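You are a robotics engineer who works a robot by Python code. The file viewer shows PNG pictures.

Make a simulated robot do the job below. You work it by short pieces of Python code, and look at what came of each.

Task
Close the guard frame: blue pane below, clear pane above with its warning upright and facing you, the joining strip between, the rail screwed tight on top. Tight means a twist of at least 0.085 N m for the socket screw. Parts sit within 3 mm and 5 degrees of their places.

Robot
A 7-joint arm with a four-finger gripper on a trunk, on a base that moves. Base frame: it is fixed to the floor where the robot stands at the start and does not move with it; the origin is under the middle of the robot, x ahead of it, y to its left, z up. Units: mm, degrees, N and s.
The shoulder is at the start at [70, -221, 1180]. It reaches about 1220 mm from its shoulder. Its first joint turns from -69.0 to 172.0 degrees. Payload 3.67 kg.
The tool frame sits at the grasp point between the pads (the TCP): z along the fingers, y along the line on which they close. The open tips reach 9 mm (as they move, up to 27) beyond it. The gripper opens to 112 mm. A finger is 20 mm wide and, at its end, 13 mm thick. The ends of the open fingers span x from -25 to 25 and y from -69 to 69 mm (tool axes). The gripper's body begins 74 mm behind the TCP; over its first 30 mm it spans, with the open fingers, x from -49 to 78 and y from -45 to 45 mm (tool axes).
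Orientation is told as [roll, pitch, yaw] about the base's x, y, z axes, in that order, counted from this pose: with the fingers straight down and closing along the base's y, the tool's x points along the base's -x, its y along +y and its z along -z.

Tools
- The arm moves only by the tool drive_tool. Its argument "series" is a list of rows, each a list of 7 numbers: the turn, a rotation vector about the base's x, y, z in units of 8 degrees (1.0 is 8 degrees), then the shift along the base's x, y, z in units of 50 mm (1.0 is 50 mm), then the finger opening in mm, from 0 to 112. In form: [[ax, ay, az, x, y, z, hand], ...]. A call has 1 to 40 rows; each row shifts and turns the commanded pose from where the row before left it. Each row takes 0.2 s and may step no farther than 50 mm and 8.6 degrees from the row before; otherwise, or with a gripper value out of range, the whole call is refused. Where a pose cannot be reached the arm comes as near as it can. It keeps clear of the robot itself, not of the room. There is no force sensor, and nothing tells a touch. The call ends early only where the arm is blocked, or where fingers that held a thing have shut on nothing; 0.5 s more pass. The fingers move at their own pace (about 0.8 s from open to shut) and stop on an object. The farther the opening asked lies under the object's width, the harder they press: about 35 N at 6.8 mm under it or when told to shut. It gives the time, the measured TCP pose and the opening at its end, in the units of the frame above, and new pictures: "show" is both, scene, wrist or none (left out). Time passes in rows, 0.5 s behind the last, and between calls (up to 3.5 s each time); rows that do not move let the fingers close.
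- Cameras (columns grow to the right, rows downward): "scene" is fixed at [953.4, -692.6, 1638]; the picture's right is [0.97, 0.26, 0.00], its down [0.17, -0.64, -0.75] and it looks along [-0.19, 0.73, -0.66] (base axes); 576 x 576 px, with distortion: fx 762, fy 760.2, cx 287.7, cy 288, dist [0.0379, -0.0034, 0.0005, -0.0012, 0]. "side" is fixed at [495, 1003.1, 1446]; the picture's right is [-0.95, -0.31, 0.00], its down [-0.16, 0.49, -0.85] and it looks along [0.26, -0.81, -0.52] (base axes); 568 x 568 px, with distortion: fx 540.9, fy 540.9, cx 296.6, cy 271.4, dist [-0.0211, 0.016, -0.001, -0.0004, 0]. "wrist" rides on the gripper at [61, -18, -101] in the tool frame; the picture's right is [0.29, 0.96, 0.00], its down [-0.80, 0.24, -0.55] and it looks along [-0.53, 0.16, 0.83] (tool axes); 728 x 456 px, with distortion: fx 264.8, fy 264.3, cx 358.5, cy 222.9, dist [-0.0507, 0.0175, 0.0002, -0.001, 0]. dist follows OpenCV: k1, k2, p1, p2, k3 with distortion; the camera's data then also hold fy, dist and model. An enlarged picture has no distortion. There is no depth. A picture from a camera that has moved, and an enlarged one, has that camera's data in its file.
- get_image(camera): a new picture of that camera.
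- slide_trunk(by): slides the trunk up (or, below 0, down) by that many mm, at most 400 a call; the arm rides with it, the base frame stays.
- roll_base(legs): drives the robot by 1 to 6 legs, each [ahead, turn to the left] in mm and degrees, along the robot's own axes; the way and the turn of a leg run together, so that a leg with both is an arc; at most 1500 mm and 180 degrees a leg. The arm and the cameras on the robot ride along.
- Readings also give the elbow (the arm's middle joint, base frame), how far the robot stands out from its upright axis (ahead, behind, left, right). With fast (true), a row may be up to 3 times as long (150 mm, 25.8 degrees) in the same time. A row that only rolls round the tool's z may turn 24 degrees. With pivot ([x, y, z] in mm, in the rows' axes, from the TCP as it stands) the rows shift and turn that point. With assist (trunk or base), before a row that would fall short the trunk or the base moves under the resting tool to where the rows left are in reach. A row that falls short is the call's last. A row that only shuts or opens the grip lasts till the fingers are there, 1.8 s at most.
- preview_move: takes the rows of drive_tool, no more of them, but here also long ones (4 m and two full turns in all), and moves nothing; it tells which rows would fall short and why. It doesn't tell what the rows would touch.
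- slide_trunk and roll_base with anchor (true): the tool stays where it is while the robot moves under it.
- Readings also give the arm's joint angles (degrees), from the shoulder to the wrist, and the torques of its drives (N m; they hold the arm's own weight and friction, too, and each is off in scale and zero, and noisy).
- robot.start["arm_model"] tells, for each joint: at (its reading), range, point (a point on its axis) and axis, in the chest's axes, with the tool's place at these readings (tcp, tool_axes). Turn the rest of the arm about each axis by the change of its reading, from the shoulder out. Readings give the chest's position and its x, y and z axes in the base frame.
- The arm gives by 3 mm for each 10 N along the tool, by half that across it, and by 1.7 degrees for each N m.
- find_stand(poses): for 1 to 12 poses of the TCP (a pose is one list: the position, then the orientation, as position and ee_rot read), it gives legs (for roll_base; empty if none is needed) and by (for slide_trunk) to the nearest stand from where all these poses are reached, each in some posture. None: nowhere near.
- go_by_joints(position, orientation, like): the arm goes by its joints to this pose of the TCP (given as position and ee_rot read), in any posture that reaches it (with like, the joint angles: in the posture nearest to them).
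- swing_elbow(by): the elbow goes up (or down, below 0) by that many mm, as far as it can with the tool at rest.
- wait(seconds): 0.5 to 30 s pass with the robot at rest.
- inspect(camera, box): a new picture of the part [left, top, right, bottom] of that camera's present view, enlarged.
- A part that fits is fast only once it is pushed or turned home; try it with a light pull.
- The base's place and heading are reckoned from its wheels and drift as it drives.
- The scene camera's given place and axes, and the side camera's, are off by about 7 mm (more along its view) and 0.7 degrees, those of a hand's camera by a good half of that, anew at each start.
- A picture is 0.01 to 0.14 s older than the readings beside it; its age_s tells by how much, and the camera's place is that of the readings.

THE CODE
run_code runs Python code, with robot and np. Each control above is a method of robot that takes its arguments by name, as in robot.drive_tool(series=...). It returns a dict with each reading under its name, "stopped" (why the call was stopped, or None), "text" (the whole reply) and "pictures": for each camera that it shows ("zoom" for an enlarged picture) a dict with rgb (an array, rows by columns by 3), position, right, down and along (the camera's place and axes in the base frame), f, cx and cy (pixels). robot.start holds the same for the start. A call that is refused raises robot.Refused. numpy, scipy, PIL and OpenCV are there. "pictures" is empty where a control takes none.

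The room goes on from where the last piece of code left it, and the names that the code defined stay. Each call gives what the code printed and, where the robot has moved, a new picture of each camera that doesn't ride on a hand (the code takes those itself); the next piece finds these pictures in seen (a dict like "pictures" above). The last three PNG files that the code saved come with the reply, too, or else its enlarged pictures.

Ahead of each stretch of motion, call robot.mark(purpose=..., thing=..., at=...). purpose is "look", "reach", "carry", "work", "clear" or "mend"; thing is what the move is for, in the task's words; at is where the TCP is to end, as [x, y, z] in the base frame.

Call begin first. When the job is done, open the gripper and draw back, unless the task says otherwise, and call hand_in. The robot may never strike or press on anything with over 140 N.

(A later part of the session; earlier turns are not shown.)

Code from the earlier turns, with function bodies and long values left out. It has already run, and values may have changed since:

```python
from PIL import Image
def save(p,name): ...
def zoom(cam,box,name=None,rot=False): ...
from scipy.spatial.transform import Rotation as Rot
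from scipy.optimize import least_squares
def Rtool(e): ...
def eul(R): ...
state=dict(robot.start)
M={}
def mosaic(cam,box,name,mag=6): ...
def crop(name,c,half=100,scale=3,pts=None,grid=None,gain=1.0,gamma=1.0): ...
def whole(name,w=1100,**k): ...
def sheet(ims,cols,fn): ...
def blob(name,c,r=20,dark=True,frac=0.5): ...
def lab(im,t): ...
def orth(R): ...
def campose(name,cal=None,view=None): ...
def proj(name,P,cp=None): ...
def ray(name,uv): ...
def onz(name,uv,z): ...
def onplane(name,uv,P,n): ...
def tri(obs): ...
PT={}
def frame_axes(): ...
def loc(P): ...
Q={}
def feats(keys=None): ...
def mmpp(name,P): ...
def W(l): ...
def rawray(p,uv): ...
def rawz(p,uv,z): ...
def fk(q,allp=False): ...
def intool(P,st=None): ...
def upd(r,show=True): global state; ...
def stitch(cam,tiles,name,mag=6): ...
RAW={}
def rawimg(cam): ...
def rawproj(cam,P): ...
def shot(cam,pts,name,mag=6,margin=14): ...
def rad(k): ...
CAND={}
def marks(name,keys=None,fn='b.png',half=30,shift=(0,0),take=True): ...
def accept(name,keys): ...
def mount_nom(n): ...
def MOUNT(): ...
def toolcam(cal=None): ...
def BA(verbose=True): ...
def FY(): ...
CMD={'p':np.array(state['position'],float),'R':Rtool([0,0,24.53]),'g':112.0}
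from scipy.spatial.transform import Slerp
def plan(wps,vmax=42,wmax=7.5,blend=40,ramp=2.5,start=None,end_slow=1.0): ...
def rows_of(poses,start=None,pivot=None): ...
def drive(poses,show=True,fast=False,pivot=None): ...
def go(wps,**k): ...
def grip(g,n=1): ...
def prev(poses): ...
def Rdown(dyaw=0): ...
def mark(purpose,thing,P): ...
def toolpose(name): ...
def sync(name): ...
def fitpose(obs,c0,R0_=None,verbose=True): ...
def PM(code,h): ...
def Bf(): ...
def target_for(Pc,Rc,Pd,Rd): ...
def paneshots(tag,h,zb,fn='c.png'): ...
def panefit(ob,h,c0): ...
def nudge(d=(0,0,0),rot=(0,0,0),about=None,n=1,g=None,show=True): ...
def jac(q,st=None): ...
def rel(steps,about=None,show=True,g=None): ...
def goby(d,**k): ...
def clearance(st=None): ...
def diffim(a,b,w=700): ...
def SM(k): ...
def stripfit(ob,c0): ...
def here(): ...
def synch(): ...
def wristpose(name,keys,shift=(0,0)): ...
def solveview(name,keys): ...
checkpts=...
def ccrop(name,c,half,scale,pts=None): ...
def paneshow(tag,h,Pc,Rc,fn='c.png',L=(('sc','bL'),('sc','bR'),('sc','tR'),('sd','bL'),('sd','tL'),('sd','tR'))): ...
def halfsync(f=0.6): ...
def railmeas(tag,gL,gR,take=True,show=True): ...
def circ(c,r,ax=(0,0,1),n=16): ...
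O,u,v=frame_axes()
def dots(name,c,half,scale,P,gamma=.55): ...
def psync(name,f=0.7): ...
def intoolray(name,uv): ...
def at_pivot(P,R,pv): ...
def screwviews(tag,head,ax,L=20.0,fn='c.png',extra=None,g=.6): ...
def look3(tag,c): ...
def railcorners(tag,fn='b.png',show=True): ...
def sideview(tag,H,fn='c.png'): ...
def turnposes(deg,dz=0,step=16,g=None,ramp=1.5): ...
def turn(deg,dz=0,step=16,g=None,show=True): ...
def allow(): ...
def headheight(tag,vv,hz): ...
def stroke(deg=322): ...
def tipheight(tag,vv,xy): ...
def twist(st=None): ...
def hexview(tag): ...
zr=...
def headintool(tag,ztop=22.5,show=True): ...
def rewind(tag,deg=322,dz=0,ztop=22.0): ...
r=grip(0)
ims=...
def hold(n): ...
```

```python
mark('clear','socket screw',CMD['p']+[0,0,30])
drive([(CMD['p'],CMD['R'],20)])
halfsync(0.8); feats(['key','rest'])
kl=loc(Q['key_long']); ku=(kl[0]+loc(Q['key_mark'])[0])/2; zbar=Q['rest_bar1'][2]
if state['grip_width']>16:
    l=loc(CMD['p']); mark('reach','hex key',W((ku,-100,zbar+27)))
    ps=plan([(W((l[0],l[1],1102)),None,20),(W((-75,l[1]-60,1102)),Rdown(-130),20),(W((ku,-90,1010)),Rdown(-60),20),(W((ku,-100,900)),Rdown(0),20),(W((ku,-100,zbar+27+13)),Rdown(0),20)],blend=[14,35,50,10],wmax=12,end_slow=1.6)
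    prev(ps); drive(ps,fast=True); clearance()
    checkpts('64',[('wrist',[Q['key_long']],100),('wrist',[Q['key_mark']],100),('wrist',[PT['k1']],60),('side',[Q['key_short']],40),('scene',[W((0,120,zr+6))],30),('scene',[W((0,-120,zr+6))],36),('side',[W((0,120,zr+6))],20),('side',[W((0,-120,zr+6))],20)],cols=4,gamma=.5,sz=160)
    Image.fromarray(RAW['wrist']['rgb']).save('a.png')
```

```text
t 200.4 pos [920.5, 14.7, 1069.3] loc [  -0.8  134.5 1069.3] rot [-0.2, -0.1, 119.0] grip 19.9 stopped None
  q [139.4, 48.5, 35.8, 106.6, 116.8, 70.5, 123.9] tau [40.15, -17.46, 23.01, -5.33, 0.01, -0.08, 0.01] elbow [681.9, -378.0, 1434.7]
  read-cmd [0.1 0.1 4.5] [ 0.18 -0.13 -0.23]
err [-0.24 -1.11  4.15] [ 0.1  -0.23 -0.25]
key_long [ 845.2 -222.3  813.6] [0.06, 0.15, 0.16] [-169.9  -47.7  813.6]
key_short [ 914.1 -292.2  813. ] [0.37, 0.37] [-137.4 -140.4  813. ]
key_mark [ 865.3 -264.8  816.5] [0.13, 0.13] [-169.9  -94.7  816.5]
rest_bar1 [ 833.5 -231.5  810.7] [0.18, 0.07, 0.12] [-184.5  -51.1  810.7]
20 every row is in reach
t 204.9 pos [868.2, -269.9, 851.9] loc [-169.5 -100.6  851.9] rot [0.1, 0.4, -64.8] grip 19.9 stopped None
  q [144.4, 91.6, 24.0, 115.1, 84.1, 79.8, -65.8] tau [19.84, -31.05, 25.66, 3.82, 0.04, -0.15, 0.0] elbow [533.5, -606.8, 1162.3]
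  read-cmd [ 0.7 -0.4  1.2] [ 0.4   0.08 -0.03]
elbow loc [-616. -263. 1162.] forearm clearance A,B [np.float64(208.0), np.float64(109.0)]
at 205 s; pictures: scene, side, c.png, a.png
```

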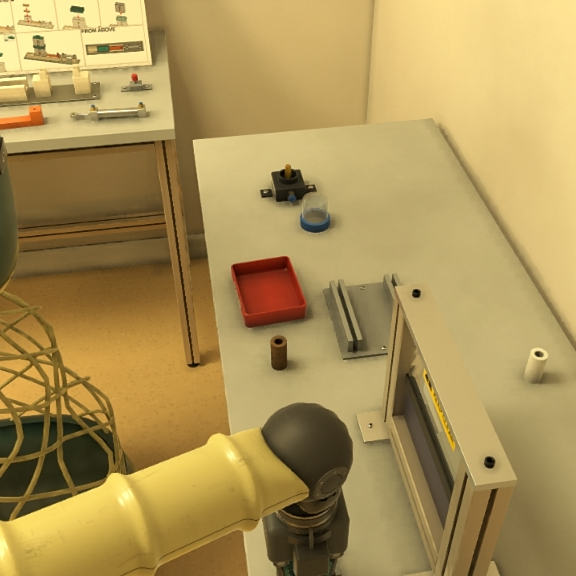

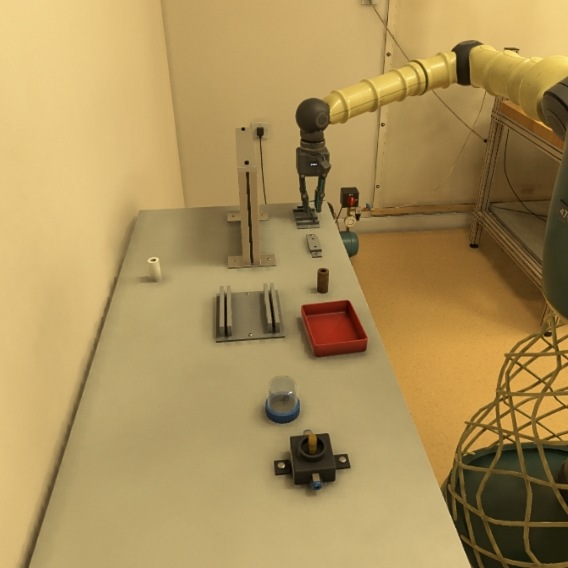

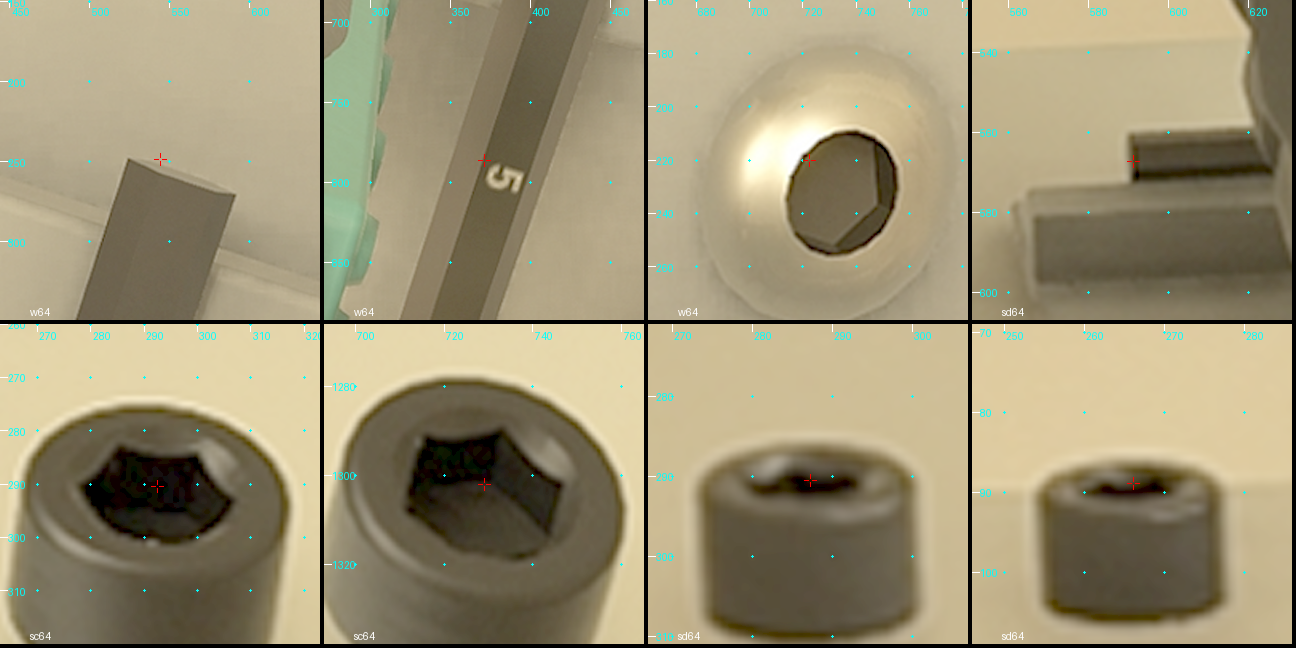

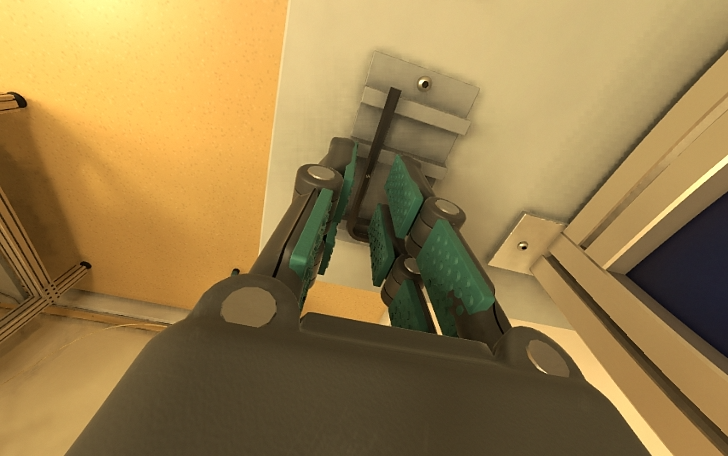

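```python
def hexang(n,uvs,vv):
    c=np.array([0,vv]); P=np.array([loc(onz(n,uv,zr+5.75))[:2]-c for uv in uvs])
    def res(x):
        a=np.arctan2(P[:,1]-x[1],P[:,0]-x[0]); a=x[2]+np.round((a-x[2])/(np.pi/3))*np.pi/3
        return np.r_[(P-x[:2]-x[3]*np.c_[np.cos(a),np.sin(a)]).ravel(),x[:2]*0.3]
    s=least_squares(res,[0,0,np.arctan2(P[0,1],P[0,0]),2.9]); psi=(np.degrees(s.x[2])+30)%60
    print('flat normal',round(psi,1),'centre',s.x[:2].round(2),'AF',round(s.x[3]*3**.5,2),'res',np.abs(s.fun).max().round(2)); return psi
psiL=hexang('sc64',[(285,283),(299.7,284.5),(306.7,293),(277.7,290.5)],120)
psiR=hexang('sc64',[(715.7,1291.5),(733,1290),(746.3,1303),(711,1307.5)],-120)
marks('w64m',keys=['fB1']); M['w64m']['view']='w64'; m1,m2=M['w64m'],M['w64']
CAND[('fB1','w64')]=CAND[('fB1','w64m')]+[m2['cx']-m1['cx'],m2['cy']-m1['cy']]
PT['km']=Q['key_mark'];PT['kl']=Q['key_long']
for k,uv in {'k1':(734.5,232),'km':(383.5,797),'kl':(558,258.5)}.items(): CAND[(k,'w64')]=np.array(uv)
tp,tR=solveview('w64',['k1','km','kl','fB1'])
shot('side',[tp-[0,0,25]],'sd64b'); P=np.array([tp+tR@[x,y,26.8] for x in (5,25) for y in (-11,11)])
dots('sd64b',proj('sd64b',tp-[0,0,30]),50,6,P).save('c.png')
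def Rkey(psi): return Rot.from_euler('z',psi,degrees=True).as_matrix()@Rot.from_rotvec(-v*np.pi/2).as_matrix()@Rdown()
KT=np.array([-40,32.5,24.3])
R45=Rot.from_rotvec(-v*np.pi/5).as_matrix()@Rdown()
for a,b in [(psiR,psiL)]:
    prev([(W((ku,-100,900)),Rdown(),0),(W((ku,-100,1050)),R45,0),(at_pivot(W((0,-120,zr+30)),Rkey(a),KT),Rkey(a),0),(at_pivot(W((0,-120,zr+3)),Rkey(a),KT),Rkey(a),0),(at_pivot(W((0,-120,zr+3)),Rkey(a-40),KT),Rkey(a-40),0),(at_pivot(W((0,120,zr+30)),Rkey(b),KT),Rkey(b),0),(at_pivot(W((0,120,zr+3)),Rkey(b),KT),Rkey(b),0),(at_pivot(W((0,120,zr+3)),Rkey(b-40),KT),Rkey(b-40),0)])
```

```text
flat normal 12.6 centre [-0.07 -0.11] AF 4.82 res 0.06
flat normal 27.3 centre [-0.08 -0.26] AF 5.02 res 0.19
view corr [ 0.07 -0.06 -0.04] [-1.43 -0.2  -0.46] res 4.3 tool [-171.04 -100.61  851.42] [ 0.43 -0.07  0.02]
8 every row is in reach
at 205 s; pictures: scene, side, b.png, c.png
```

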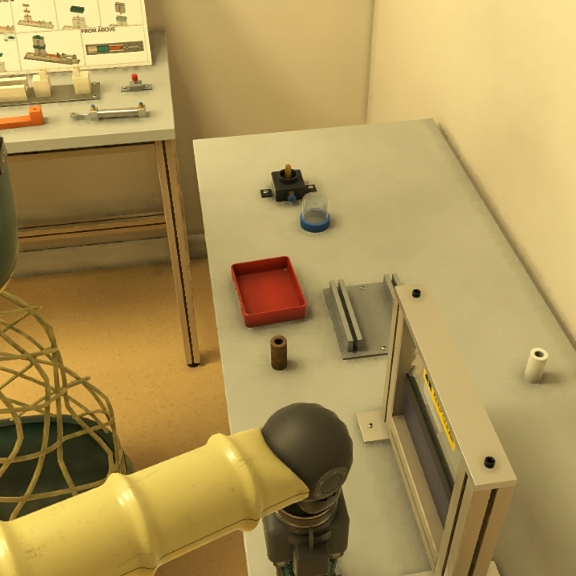

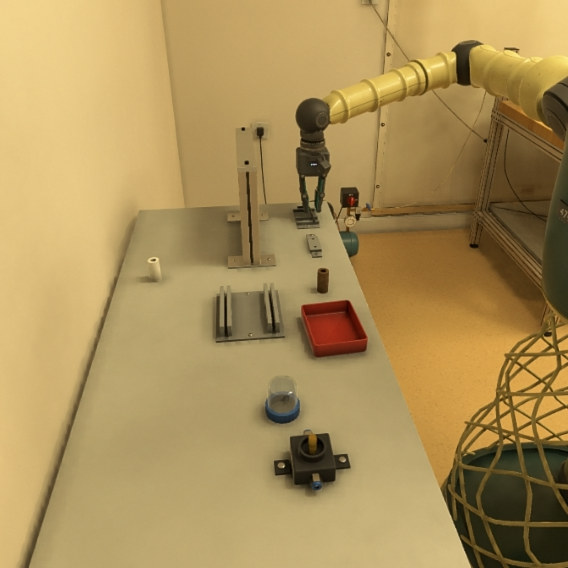

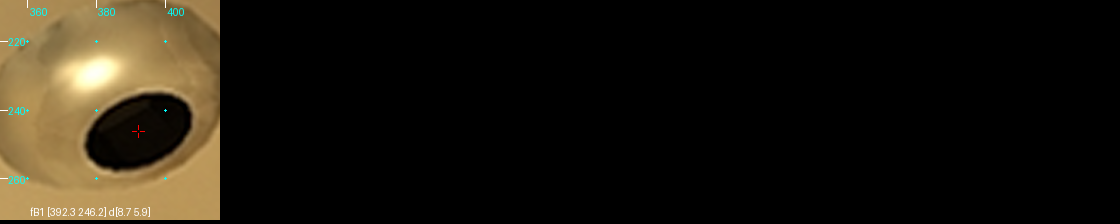

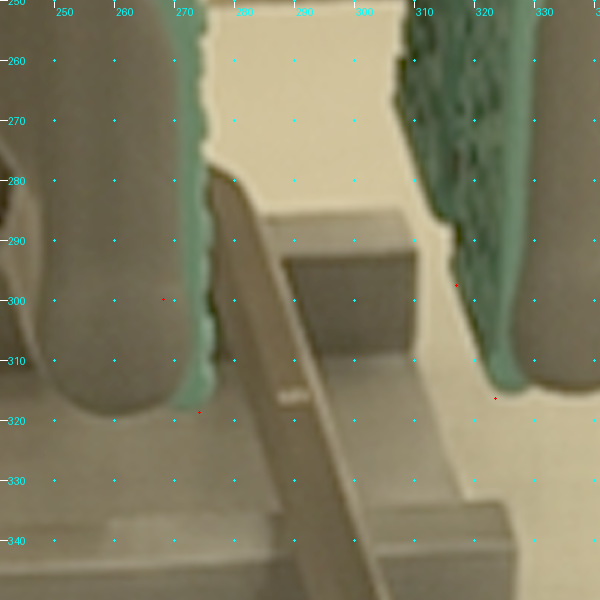

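```python
psync('w64',1.0)
rel([(0.4,0.2,-3.5,-0.15,0,0),(0.3,0.2,-5.5,-0.15,0,0),(0,0,-3.3),(0,0,-1.3)],g=16)
def keyview(tag,op):
    shot('wrist',[PT['k1'],PT['km']],'w'+tag); tp,tR=toolpose('w'+tag); shot('side',[PT['km']],'sd'+tag)
    P=np.array([W((ku+s*op,-75,811.1)) for s in (1,-1)]+[PT['km'],Q['key_short']])
    return [dots('sd'+tag,proj('sd'+tag,PT['km']+u*8),(75,50),4,P),dots('w'+tag,proj('w'+tag,PT['km'])+[0,-50],250,.8,P)]
sheet(keyview('65',9),2,'c.png')
```

```text
err [-1.12 -0.61  0.67] [ 0.43 -0.07  0.02]
t 205.8 pos [868.2, -270.4, 838.4] loc [-169.7 -101.1  838.4] rot [0.1, 0.0, -64.9] grip 15.8 stopped None
  q [143.2, 90.1, 22.7, 114.8, 83.8, 77.3, -65.2] tau [20.05, -30.39, 24.67, 3.71, 0.2, -0.3, 0.0] elbow [538.9, -605.9, 1169.3]
  read-cmd [ 1.  -0.5  0.6] [-0.11 -0.08 -0.15]
at 206 s; pictures: scene, side, c.png
```

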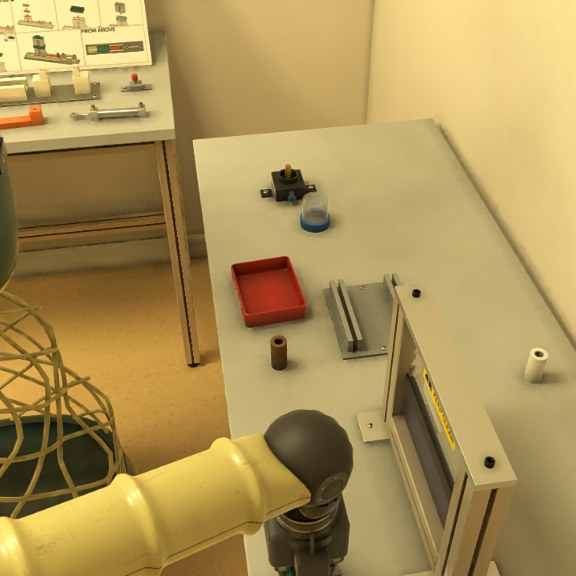

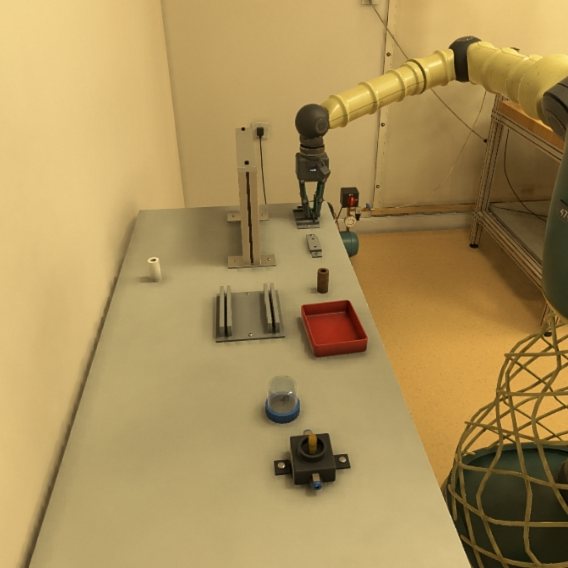

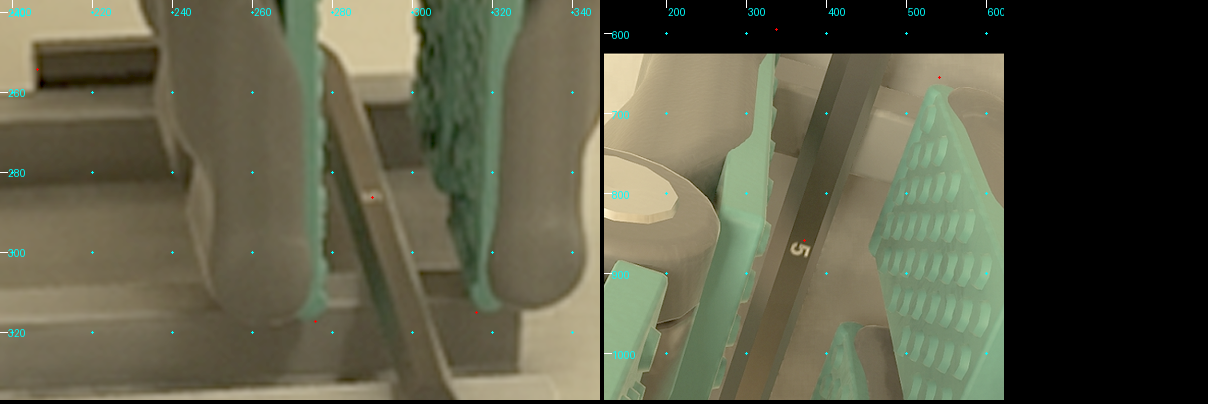

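```python
r=grip(0); KEYPICK=(CMD['p'].copy(),CMD['R'].copy(),dict(state))
sheet(keyview('66',3),2,'c.png')
```

```text
t 206.6 pos [869.1, -269.0, 841.2] loc [-168.3 -100.2  841.2] rot [0.1, 0.0, -64.9] grip 0.1 stopped None
  q [143.4, 90.2, 22.9, 114.8, 83.9, 77.6, -65.3] tau [17.56, -28.98, 21.45, 2.94, -0.14, -0.28, 0.0] elbow [538.9, -605.9, 1169.3]
  read-cmd [1.9 0.9 3.4] [-0.11 -0.08 -0.15]
at 207 s; pictures: scene, side, c.png
```

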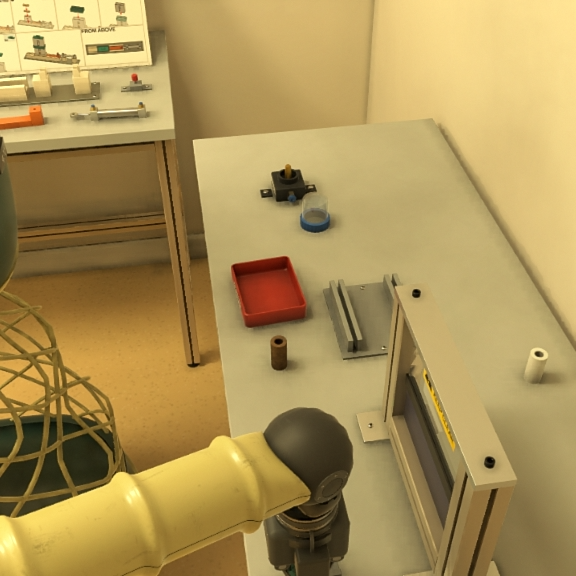

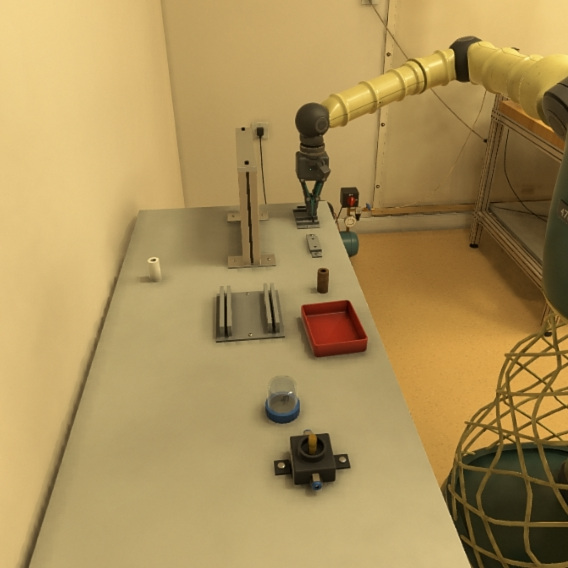

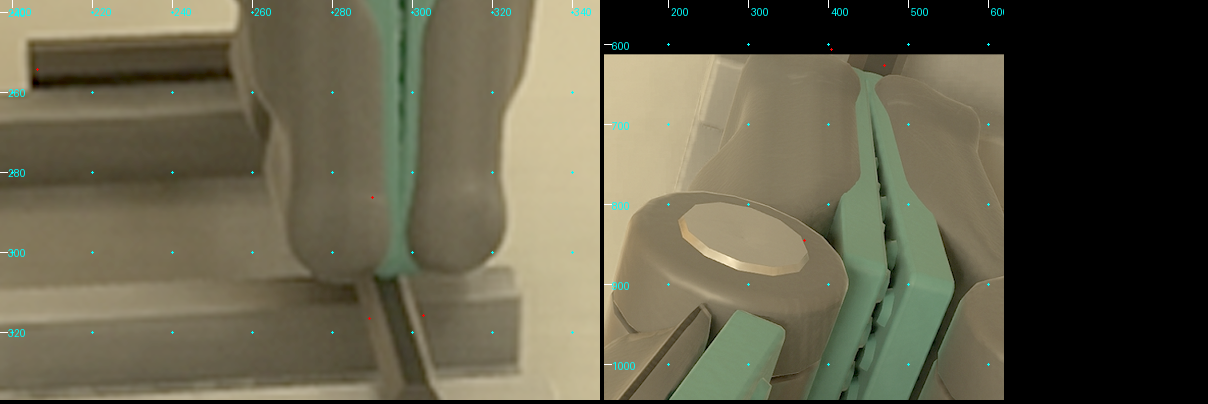

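```python
RK=Rot.from_rotvec(u*np.radians(10)).as_matrix()@Rdown(); cv_=[-25,0,27]
mark('mend','hex key',at_pivot(W((ku,-126.5,804.5)),RK,cv_))
rel([(0,0,4)],g=17,show=False)
go([(at_pivot(W((ku,-126.3,813)),RK,cv_),RK,17)],wmax=4,ramp=1)
marks('w67',keys=['fB1','k1']); tp,tR=toolpose('w67'); print(loc(tp+tR@cv_))
sheet(keyview('67b',9),2,'c.png')
```

```text
t 208.5 pos [871.3, -274.5, 847.3] loc [-168.6 -106.1  847.3] rot [0.2, 9.7, -64.6] grip 17.0 stopped None
  q [144.9, 94.2, 24.5, 111.1, 92.1, 78.3, -72.9] tau [18.07, -30.49, 24.34, 4.4, 0.35, -0.19, -0.01] elbow [520.7, -610.9, 1142.5]
  read-cmd [1.1 0.8 3.4] [-0.19 -0.31  0.13]
[-169.55338333 -127.09551342  815.7924496 ]
at 209 s; pictures: scene, side, b.png, c.png
```

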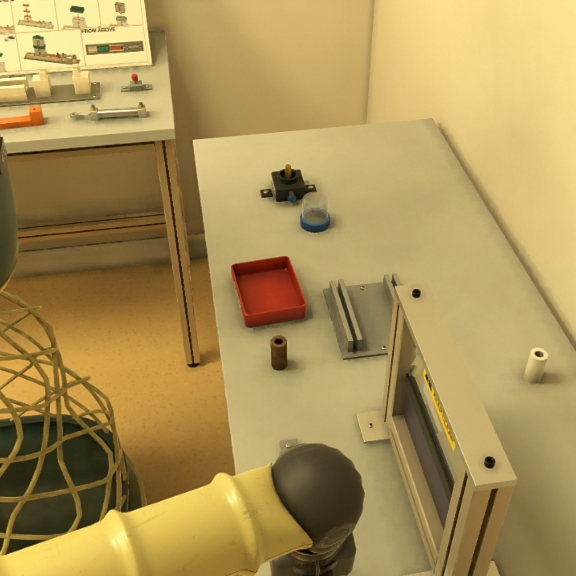

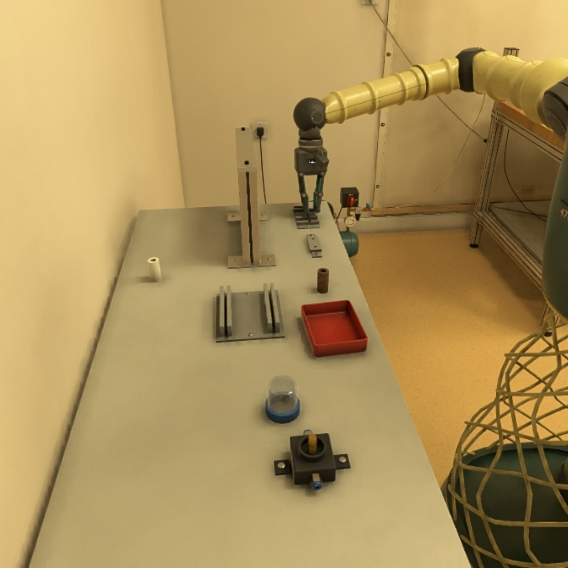

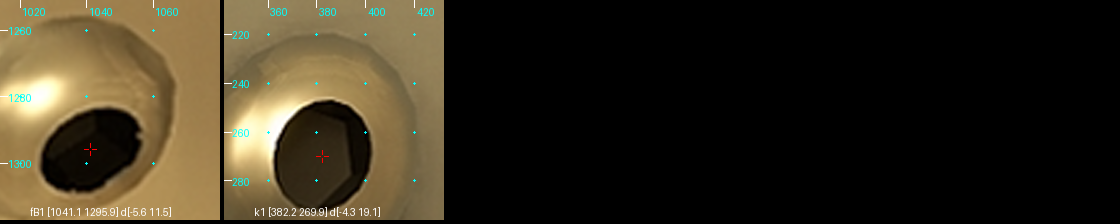

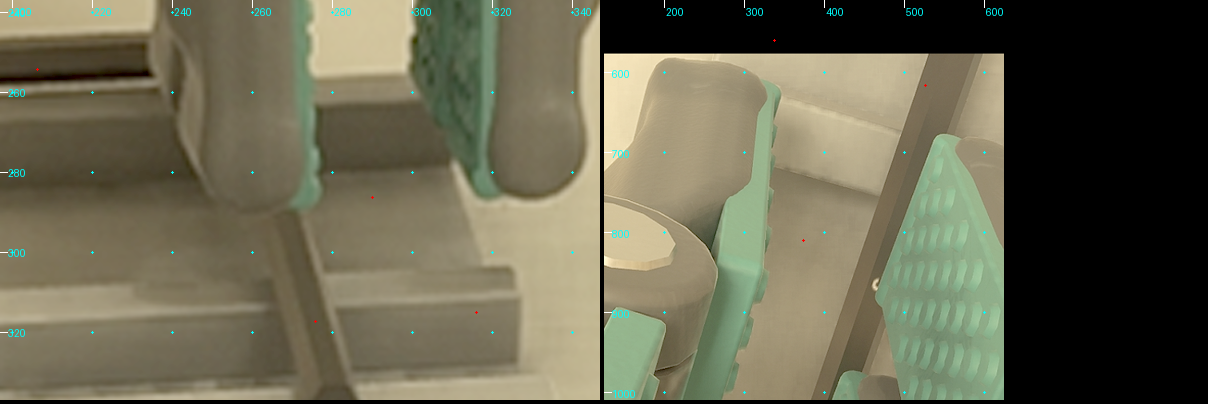

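```python
tp,tR=solveview('w67',['fB1','k1']); print(loc(tp+tR@cv_))
mosaic('wrist',[330,60,470,280],'w68'); M['w68']['view']='w67'
shot('side',[PT['km']+u*10],'sd68')
sheet([whole('w68',900,gamma=.6),crop('sd68',proj('sd68',PT['km']+u*20),75,5,gamma=.6)],2,'c.png')
```

```text
view corr [0.   0.   0.02] [-0.78  1.29 -0.07] res 0.1 tool [-169.77 -105.42  846.49] [ 9.54 -0.04  0.12]
[-169.69749736 -125.5975571   815.72344063]
at 209 s; pictures: c.png
```

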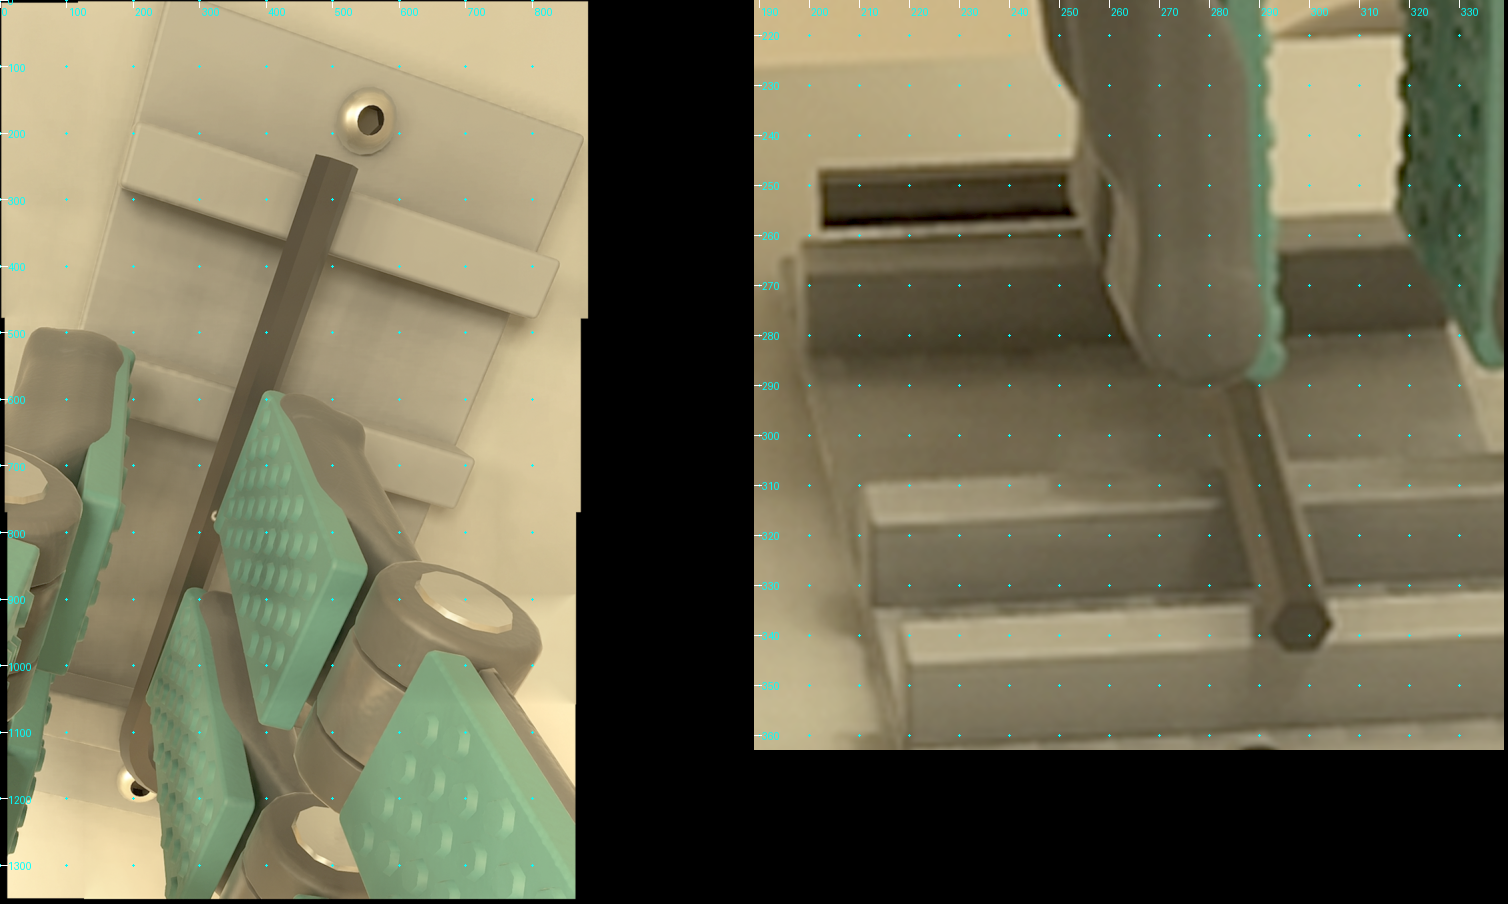

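```python
a=loc(onz('w68',(475,232),813.6)); b=loc(onz('w68',(190,1080),813.6)); c=loc(onz('w68',(538,254),813.6)); print(a,b,c,loc(onz('sd68',(298.7,338),813.6)),loc(onz('sd68',(201.7,252.7),813.6)))
print('bars',[loc(onz('w68',uv,811.1)).round(1) for uv in [(683,763),(712,692),(150,1068),(150,1122)]])
kyaw=np.degrees(np.arctan2(-(a[0]-b[0]),a[1]-b[1])); ku2=b[0]+2.85+(a[0]-b[0])*(-126-b[1])/(a[1]-b[1]); print(kyaw,ku2)
RK=Rot.from_euler('z',kyaw,degrees=True).as_matrix()@Rot.from_rotvec(u*np.radians(10.2)).as_matrix()@Rdown()
l=loc(CMD['p']+CMD['R']@cv_)
if abs(kyaw)<6 and -165<ku2<-155:
    go([(at_pivot(W((l[0],l[1],819.5)),RK,cv_),RK,17),(at_pivot(W((ku2-0.2,-126.8,819.5)),RK,cv_),RK,17),(at_pivot(W((ku2-0.2,-126.8,805.3)),RK,cv_),RK,17)],vmax=5,blend=3,ramp=1)
    marks('w69',keys=['fB1','k1']); tp,tR=solveview('w69',['fB1','k1']); print(loc(tp+tR@cv_))
    ku=ku2; PT['km']=W((ku2,-94.7,816.2)); sheet(keyview('69b',9),2,'c.png')
```

```text
[-162.13620971  -48.61390852  813.6       ] [-162.60792866 -131.64044058  813.6       ] [-156.39357922  -48.66550818  813.6       ] [-159.47953562  -49.19129017  813.6       ] [-127.16894493 -141.86560092  813.6       ]
bars [array([-125.1,  -86.6,  811.1]), array([-125.3,  -79.4,  811.1]), array([-166.6, -132.6,  811.1]), array([-164.8, -138.8,  811.1])]
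-0.3255250285090818 -159.72588224146568
t 210.4 pos [881.1, -269.4, 836.3] loc [-157.6 -105.7  836.3] rot [0.2, 10.2, -65.1] grip 17.0 stopped None
  q [143.8, 91.0, 22.4, 109.6, 94.3, 74.0, -73.0] tau [21.2, -31.24, 26.21, 3.34, 0.36, -0.11, 0.0] elbow [534.4, -604.8, 1163.8]
  read-cmd [ 1.5  2.1 -0. ] [ 0.08 -0.18 -0.04]
view corr [ 0.    0.01 -0.01] [-0.56  0.74 -0.42] res 0.1 tool [-159.3  -105.37  835.77] [ 9.96 -0.21 -0.38]
[-159.3422432  -125.3197507   804.85485888]
at 210 s; pictures: scene, side, b.png, c.png
```

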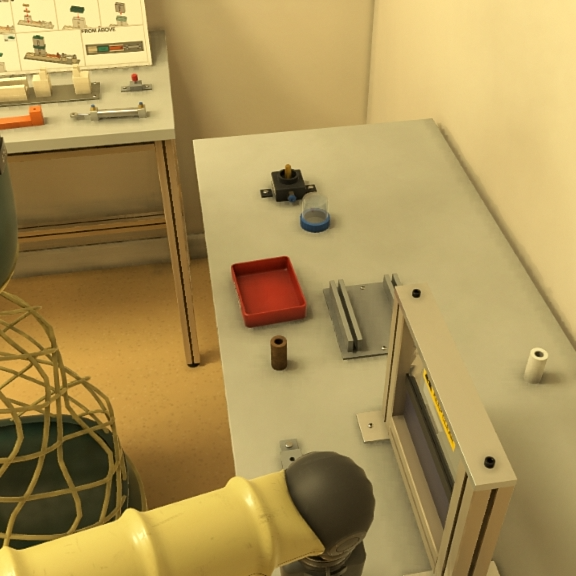

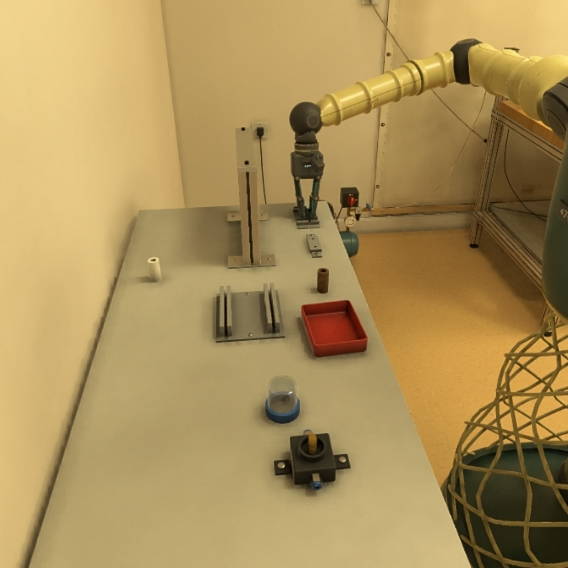

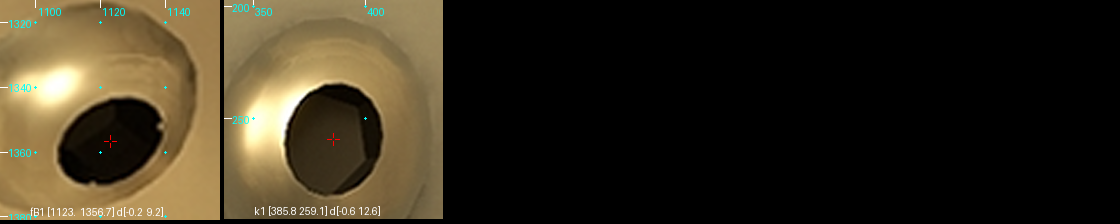

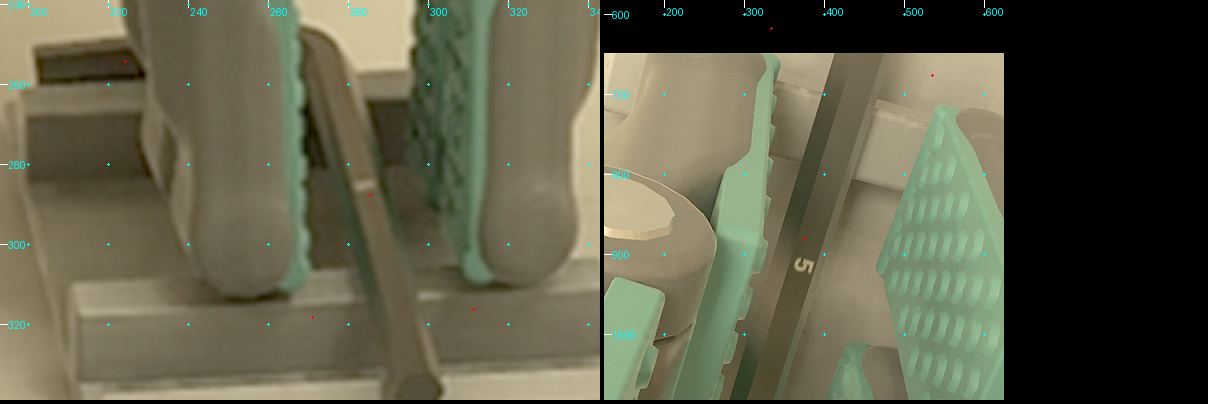

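```python
r=grip(0); KEYPICK=(CMD['p'].copy(),CMD['R'].copy(),dict(state))
sheet(keyview('70',3),2,'c.png')
```

```text
t 211.2 pos [880.5, -270.3, 836.1] loc [-158.5 -106.2  836.1] rot [0.2, 10.2, -65.1] grip 5.9 stopped None
  q [143.8, 90.9, 22.4, 109.5, 94.4, 73.9, -73.1] tau [21.25, -31.33, 26.22, 3.37, 0.13, -0.12, -0.01] elbow [535.8, -605.1, 1165.2]
  read-cmd [ 0.9  1.2 -0.2] [ 0.08 -0.18 -0.04]
at 211 s; pictures: scene, side, c.png
```

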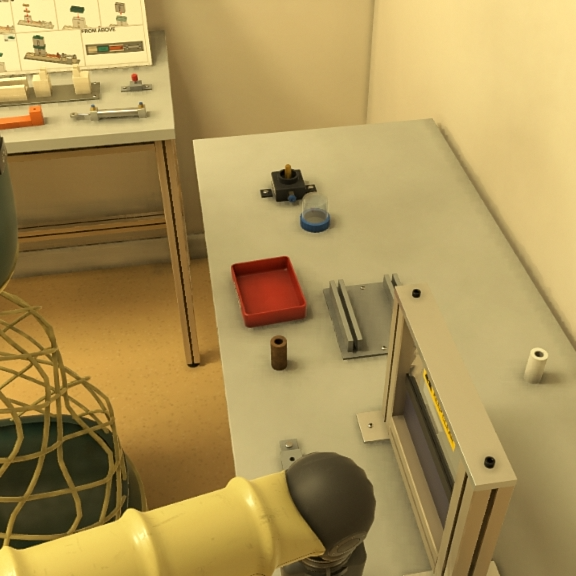

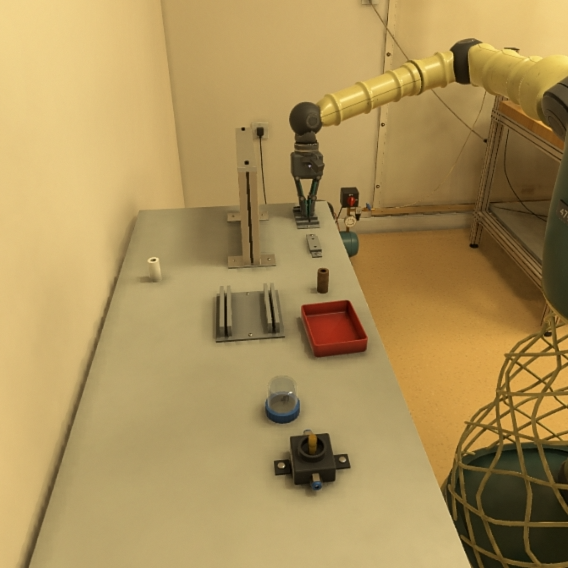

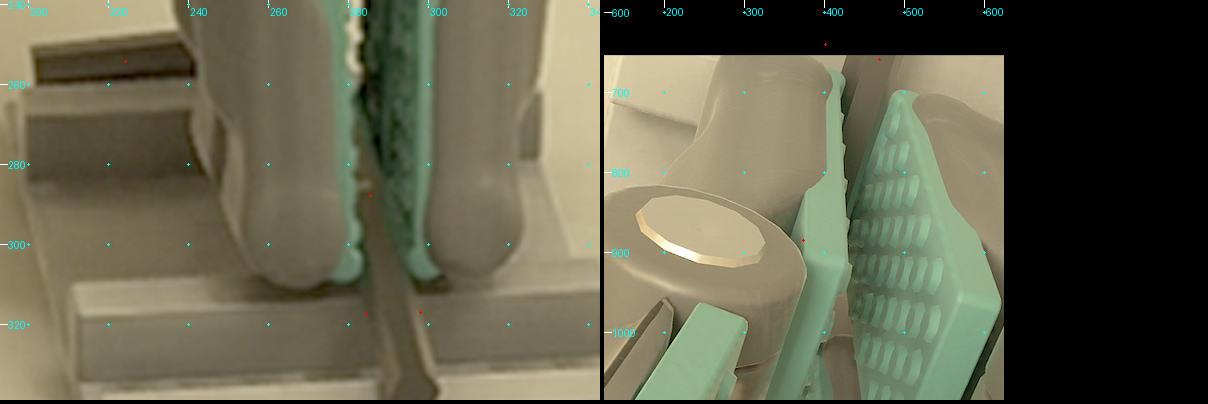

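```python
K0=W((-159.5,-141.9,813.7)); KR0=Rot.from_euler('z',kyaw,degrees=True).as_matrix()@Rot.from_rotvec(v*np.radians(3.5)).as_matrix()@Rdown()
tp,tR=toolpose('w69'); k_in=(K0-tp)@tR; kR_in=tR.T@KR0; print(k_in); KREST=(k_in.copy(),kR_in.copy())
psync('w69',0.7)
def tool_for_key(Kp,KR):
    R=KR@kR_in.T; return np.array(Kp)-R@k_in,R
def key_at(vv,h,psi): return tool_for_key(W((0,vv,zr+6+32.5+h)),Rkey(psi))
Rmid=Slerp([0,1],Rot.from_matrix([KR0,Rkey(psiR)]))(0.72).as_matrix()
mark('carry','hex key',key_at(-120,-3,psiR)[0])
ps=plan([(CMD['p']+[0,0,45],None,0),(*tool_for_key(W((-135,-138,1105)),Rmid),0),(*key_at(-120,34,psiR),0),(*key_at(-120,8,psiR),0)],blend=[20,60,22],ramp=3.5,end_slow=1.5,wmax=7,vmax=36)
prev(ps); drive(ps); print(state['stands out'],allow())
HEX=np.array([[np.cos(a),0,np.sin(a)] for a in np.radians(np.arange(6)*60)])*2.87
def keyshow(tag,Kp,KR,vv,take=True,fn='c.png',long=True):
    tip=Kp+KR@[0,32.5,0]; end=Kp+KR@[92.7,0,0]
    if take:
        shot('scene',[tip]+([end] if long else []),'sc'+tag); shot('side',[tip]+([end] if long else []),'sd'+tag)
    P=np.r_[tip+HEX@KR.T,tip-KR[:,1]*22+HEX@KR.T,end+HEX[:,[1,0,2]]@KR.T,[W((0,vv,zr+6))]]
    c=tip-KR[:,1]*10
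    ims=[dots('sc'+tag,proj('sc'+tag,c),(60,100),3,P),dots('sd'+tag,proj('sd'+tag,c),(30,50),6,P)]
    if long: ims+=[dots('sc'+tag,proj('sc'+tag,end),(60,100),3,P),dots('sd'+tag,proj('sd'+tag,end),(30,50),6,P)]
    sheet(ims,4,fn)
tp,tR=here(); Kp,KR=tp+tR@k_in,tR@kR_in; print(loc(Kp+KR@[0,32.5,0])-[0,-120,zr+6])
keyshow('71',Kp,KR,-120)
```

```text
[-39.8000657   -0.0165109   15.41881447]
err [ 0.51  1.61 -0.53] [-0.24 -0.18 -0.07]
21 every row is in reach
t 215.9 pos [988.8, -211.5, 1085.8] loc [ -35.5  -99.2 1085.8] rot [93.5, -0.5, -27.4] grip 5.9 stopped None
  q [166.5, 120.4, 28.6, 106.2, 135.6, 39.9, -154.7] tau [17.9, -37.79, 24.89, 9.53, 1.28, -0.59, -0.04] elbow [456.4, -571.0, 931.7]
  read-cmd [ 1.5 -1.   1.5] [-0.09  0.13  0.11]
[713.0, 280.0, 300.0, 785.0] [350.0, -20.0]
[ 1.67434686 -0.19756317 74.17615299]
at 216 s; pictures: scene, side, c.png
```

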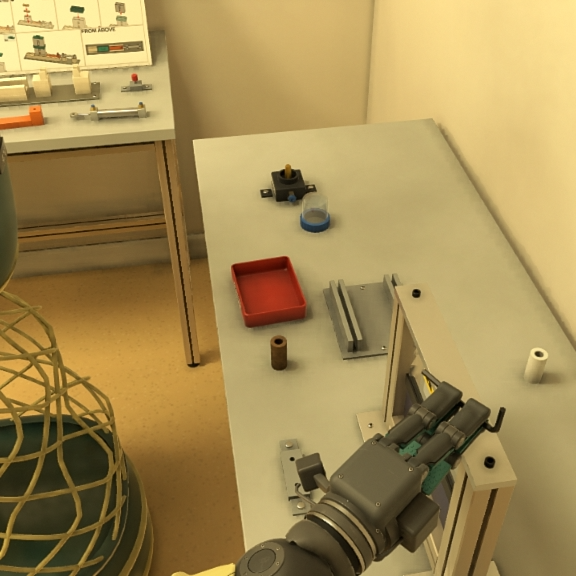

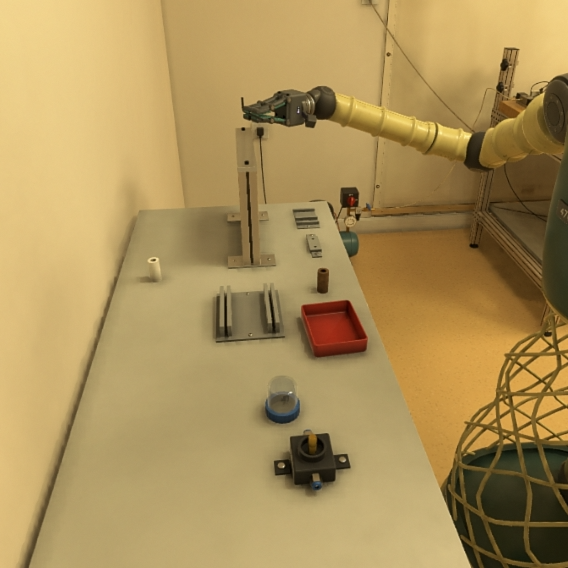

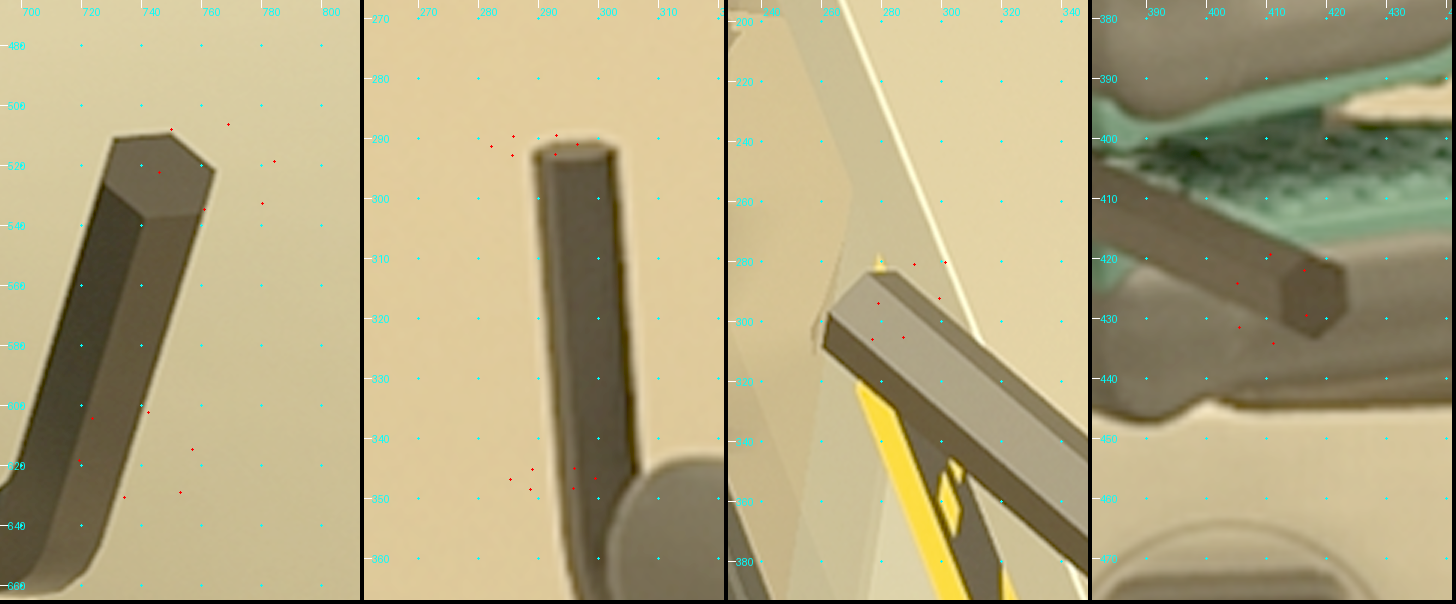

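```python
KL=np.array([92.7,32.5,2.87])
def kmodel(KL=None):
    KL=globals()['KL'] if KL is None else KL; H=HEX/2.87*KL[2]
    return {'t':np.array([0,KL[1],0])+H,'e':np.array([KL[0],0,0])+H[:,[1,0,2]],'T':np.array([[0,KL[1],0]]),'E':np.array([[KL[0],0,0]])}
def keyfit(obs,Kp,KR,freeL=False,lines=(),prior=None):
    def unpack(x): return Kp+x[3:6],Rot.from_rotvec(x[:3]).as_matrix()@KR,(x[6:] if freeL else KL)
    def res(x):
        p,R,L=unpack(x); m=kmodel(L); r=[]
        for n,k,uv in obs:
            q=proj(n,p+m[k]@R.T)-uv; r.append(q[np.argmin(np.linalg.norm(q,axis=1))])
        for n,ax,uv in lines:
            a,b=proj(n,np.array([p,p+R[:,ax]*30])); d=(b-a)/np.linalg.norm(b-a); r.append([d[0]*(uv[1]-a[1])-d[1]*(uv[0]-a[0])])
        if prior: r.append(x[:3]/np.radians(prior)*0.5)
        return np.concatenate(r)
    s=least_squares(res,np.r_[np.zeros(6),KL] if freeL else np.zeros(6),x_scale=[1e-2]*3+[1]*(6 if freeL else 3),loss='soft_l1')
    print('res',np.abs(s.fun).max().round(1),'rms',s.fun.std().round(2)); return unpack(s.x)
obs=[('sc71','T',(745.7,523.5)),('sd71','T',(296,292.2)),('sd71','E',(418,426.7)),('sc71','E',(273,296))]
ln=[('sd71',1,(299.4,340)),('sc71',1,(719.5,600))]
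Kp,KR,_=keyfit(obs,Kp,KR,lines=ln)
obs=obs[1:3]+[('sc71','t',uv) for uv in [(730.7,511),(750,509.2),(764.7,521.5),(760,536),(740.5,537.7),(727,525.5)]]+[('sc71','e',uv) for uv in [(260.3,308.5),(262.5,297),(275.5,283.3),(285.5,283.5)]]
Kp,KR,KL=keyfit(obs,Kp,KR,True,lines=ln); print(KL)
k_new,kR_new=(Kp-tp)@tR,tR.T@KR; print(k_new,np.degrees(Rot.from_matrix(kR_new).as_rotvec()),np.degrees(Rot.from_matrix(kR_in).as_rotvec()))
k_in,kR_in=k_new*[1,0,1],kR_new
Rkey_up=Rkey
def Rkey(psi): return Rkey_up(psi)@np.diag([-1,-1,1.])
def key_at(vv,h,psi): return tool_for_key(W((0,vv,zr+6+KL[1]+h)),Rkey(psi))
p1,R1=key_at(-120,8,psiR); p0,R0_=CMD['p'].copy(),CMD['R'].copy()
def Rz(a): return Rot.from_euler('z',a,degrees=True).as_matrix()
sl=Slerp([0,1],Rot.from_matrix([R0_,R1@Rz(-180)]))
wps=[(np.r_[(p0+(p1-p0)*f)[:2],z],sl(f).as_matrix()@Rz(180*f),0) for f,z in [(0.12,1112),(0.4,1120),(0.7,1120),(0.95,1114)]]+[(p1+[0,0,14],R1,0),(p1,R1,0)]
ps=plan(wps,blend=8,vmax=14,wmax=8.3,ramp=2); prev(ps)
low=[min((p+R@(k_in+kR_in@np.array(q)))[2] for q in [(0,0,0),(0,KL[1],0),(KL[0],0,0)])-zr-6 for p,R,g in ps]; print(np.round(low))
print([round(loc(p+R@[85,-18,-100])[0]) for p,R,g in ps])
```

```text
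res 2.5 rms 0.9
res 0.9 rms 0.4
[90.94436853 35.98928869  2.85067906]
[-36.31507472  -3.80257944  13.50614231] [ 3.33803284 -9.91617553  2.67840741] [ 3.67665919 -9.96394491  0.25377912]
25 every row is in reach
[42. 46. 51. 53. 50. 47. 45. 43. 41. 40. 39. 38. 33. 29. 26. 23. 22. 21. 20. 21. 23. 24. 21. 11.  8.]
[-166, -166, -165, -163, -160, -156, -151, -145, -138, -131, -125, -118, -112, -105, -98, -92, -87, -83, -79, -76, -74, -72, -71, -71, -71]
at 216 s; pictures: scene, side
```

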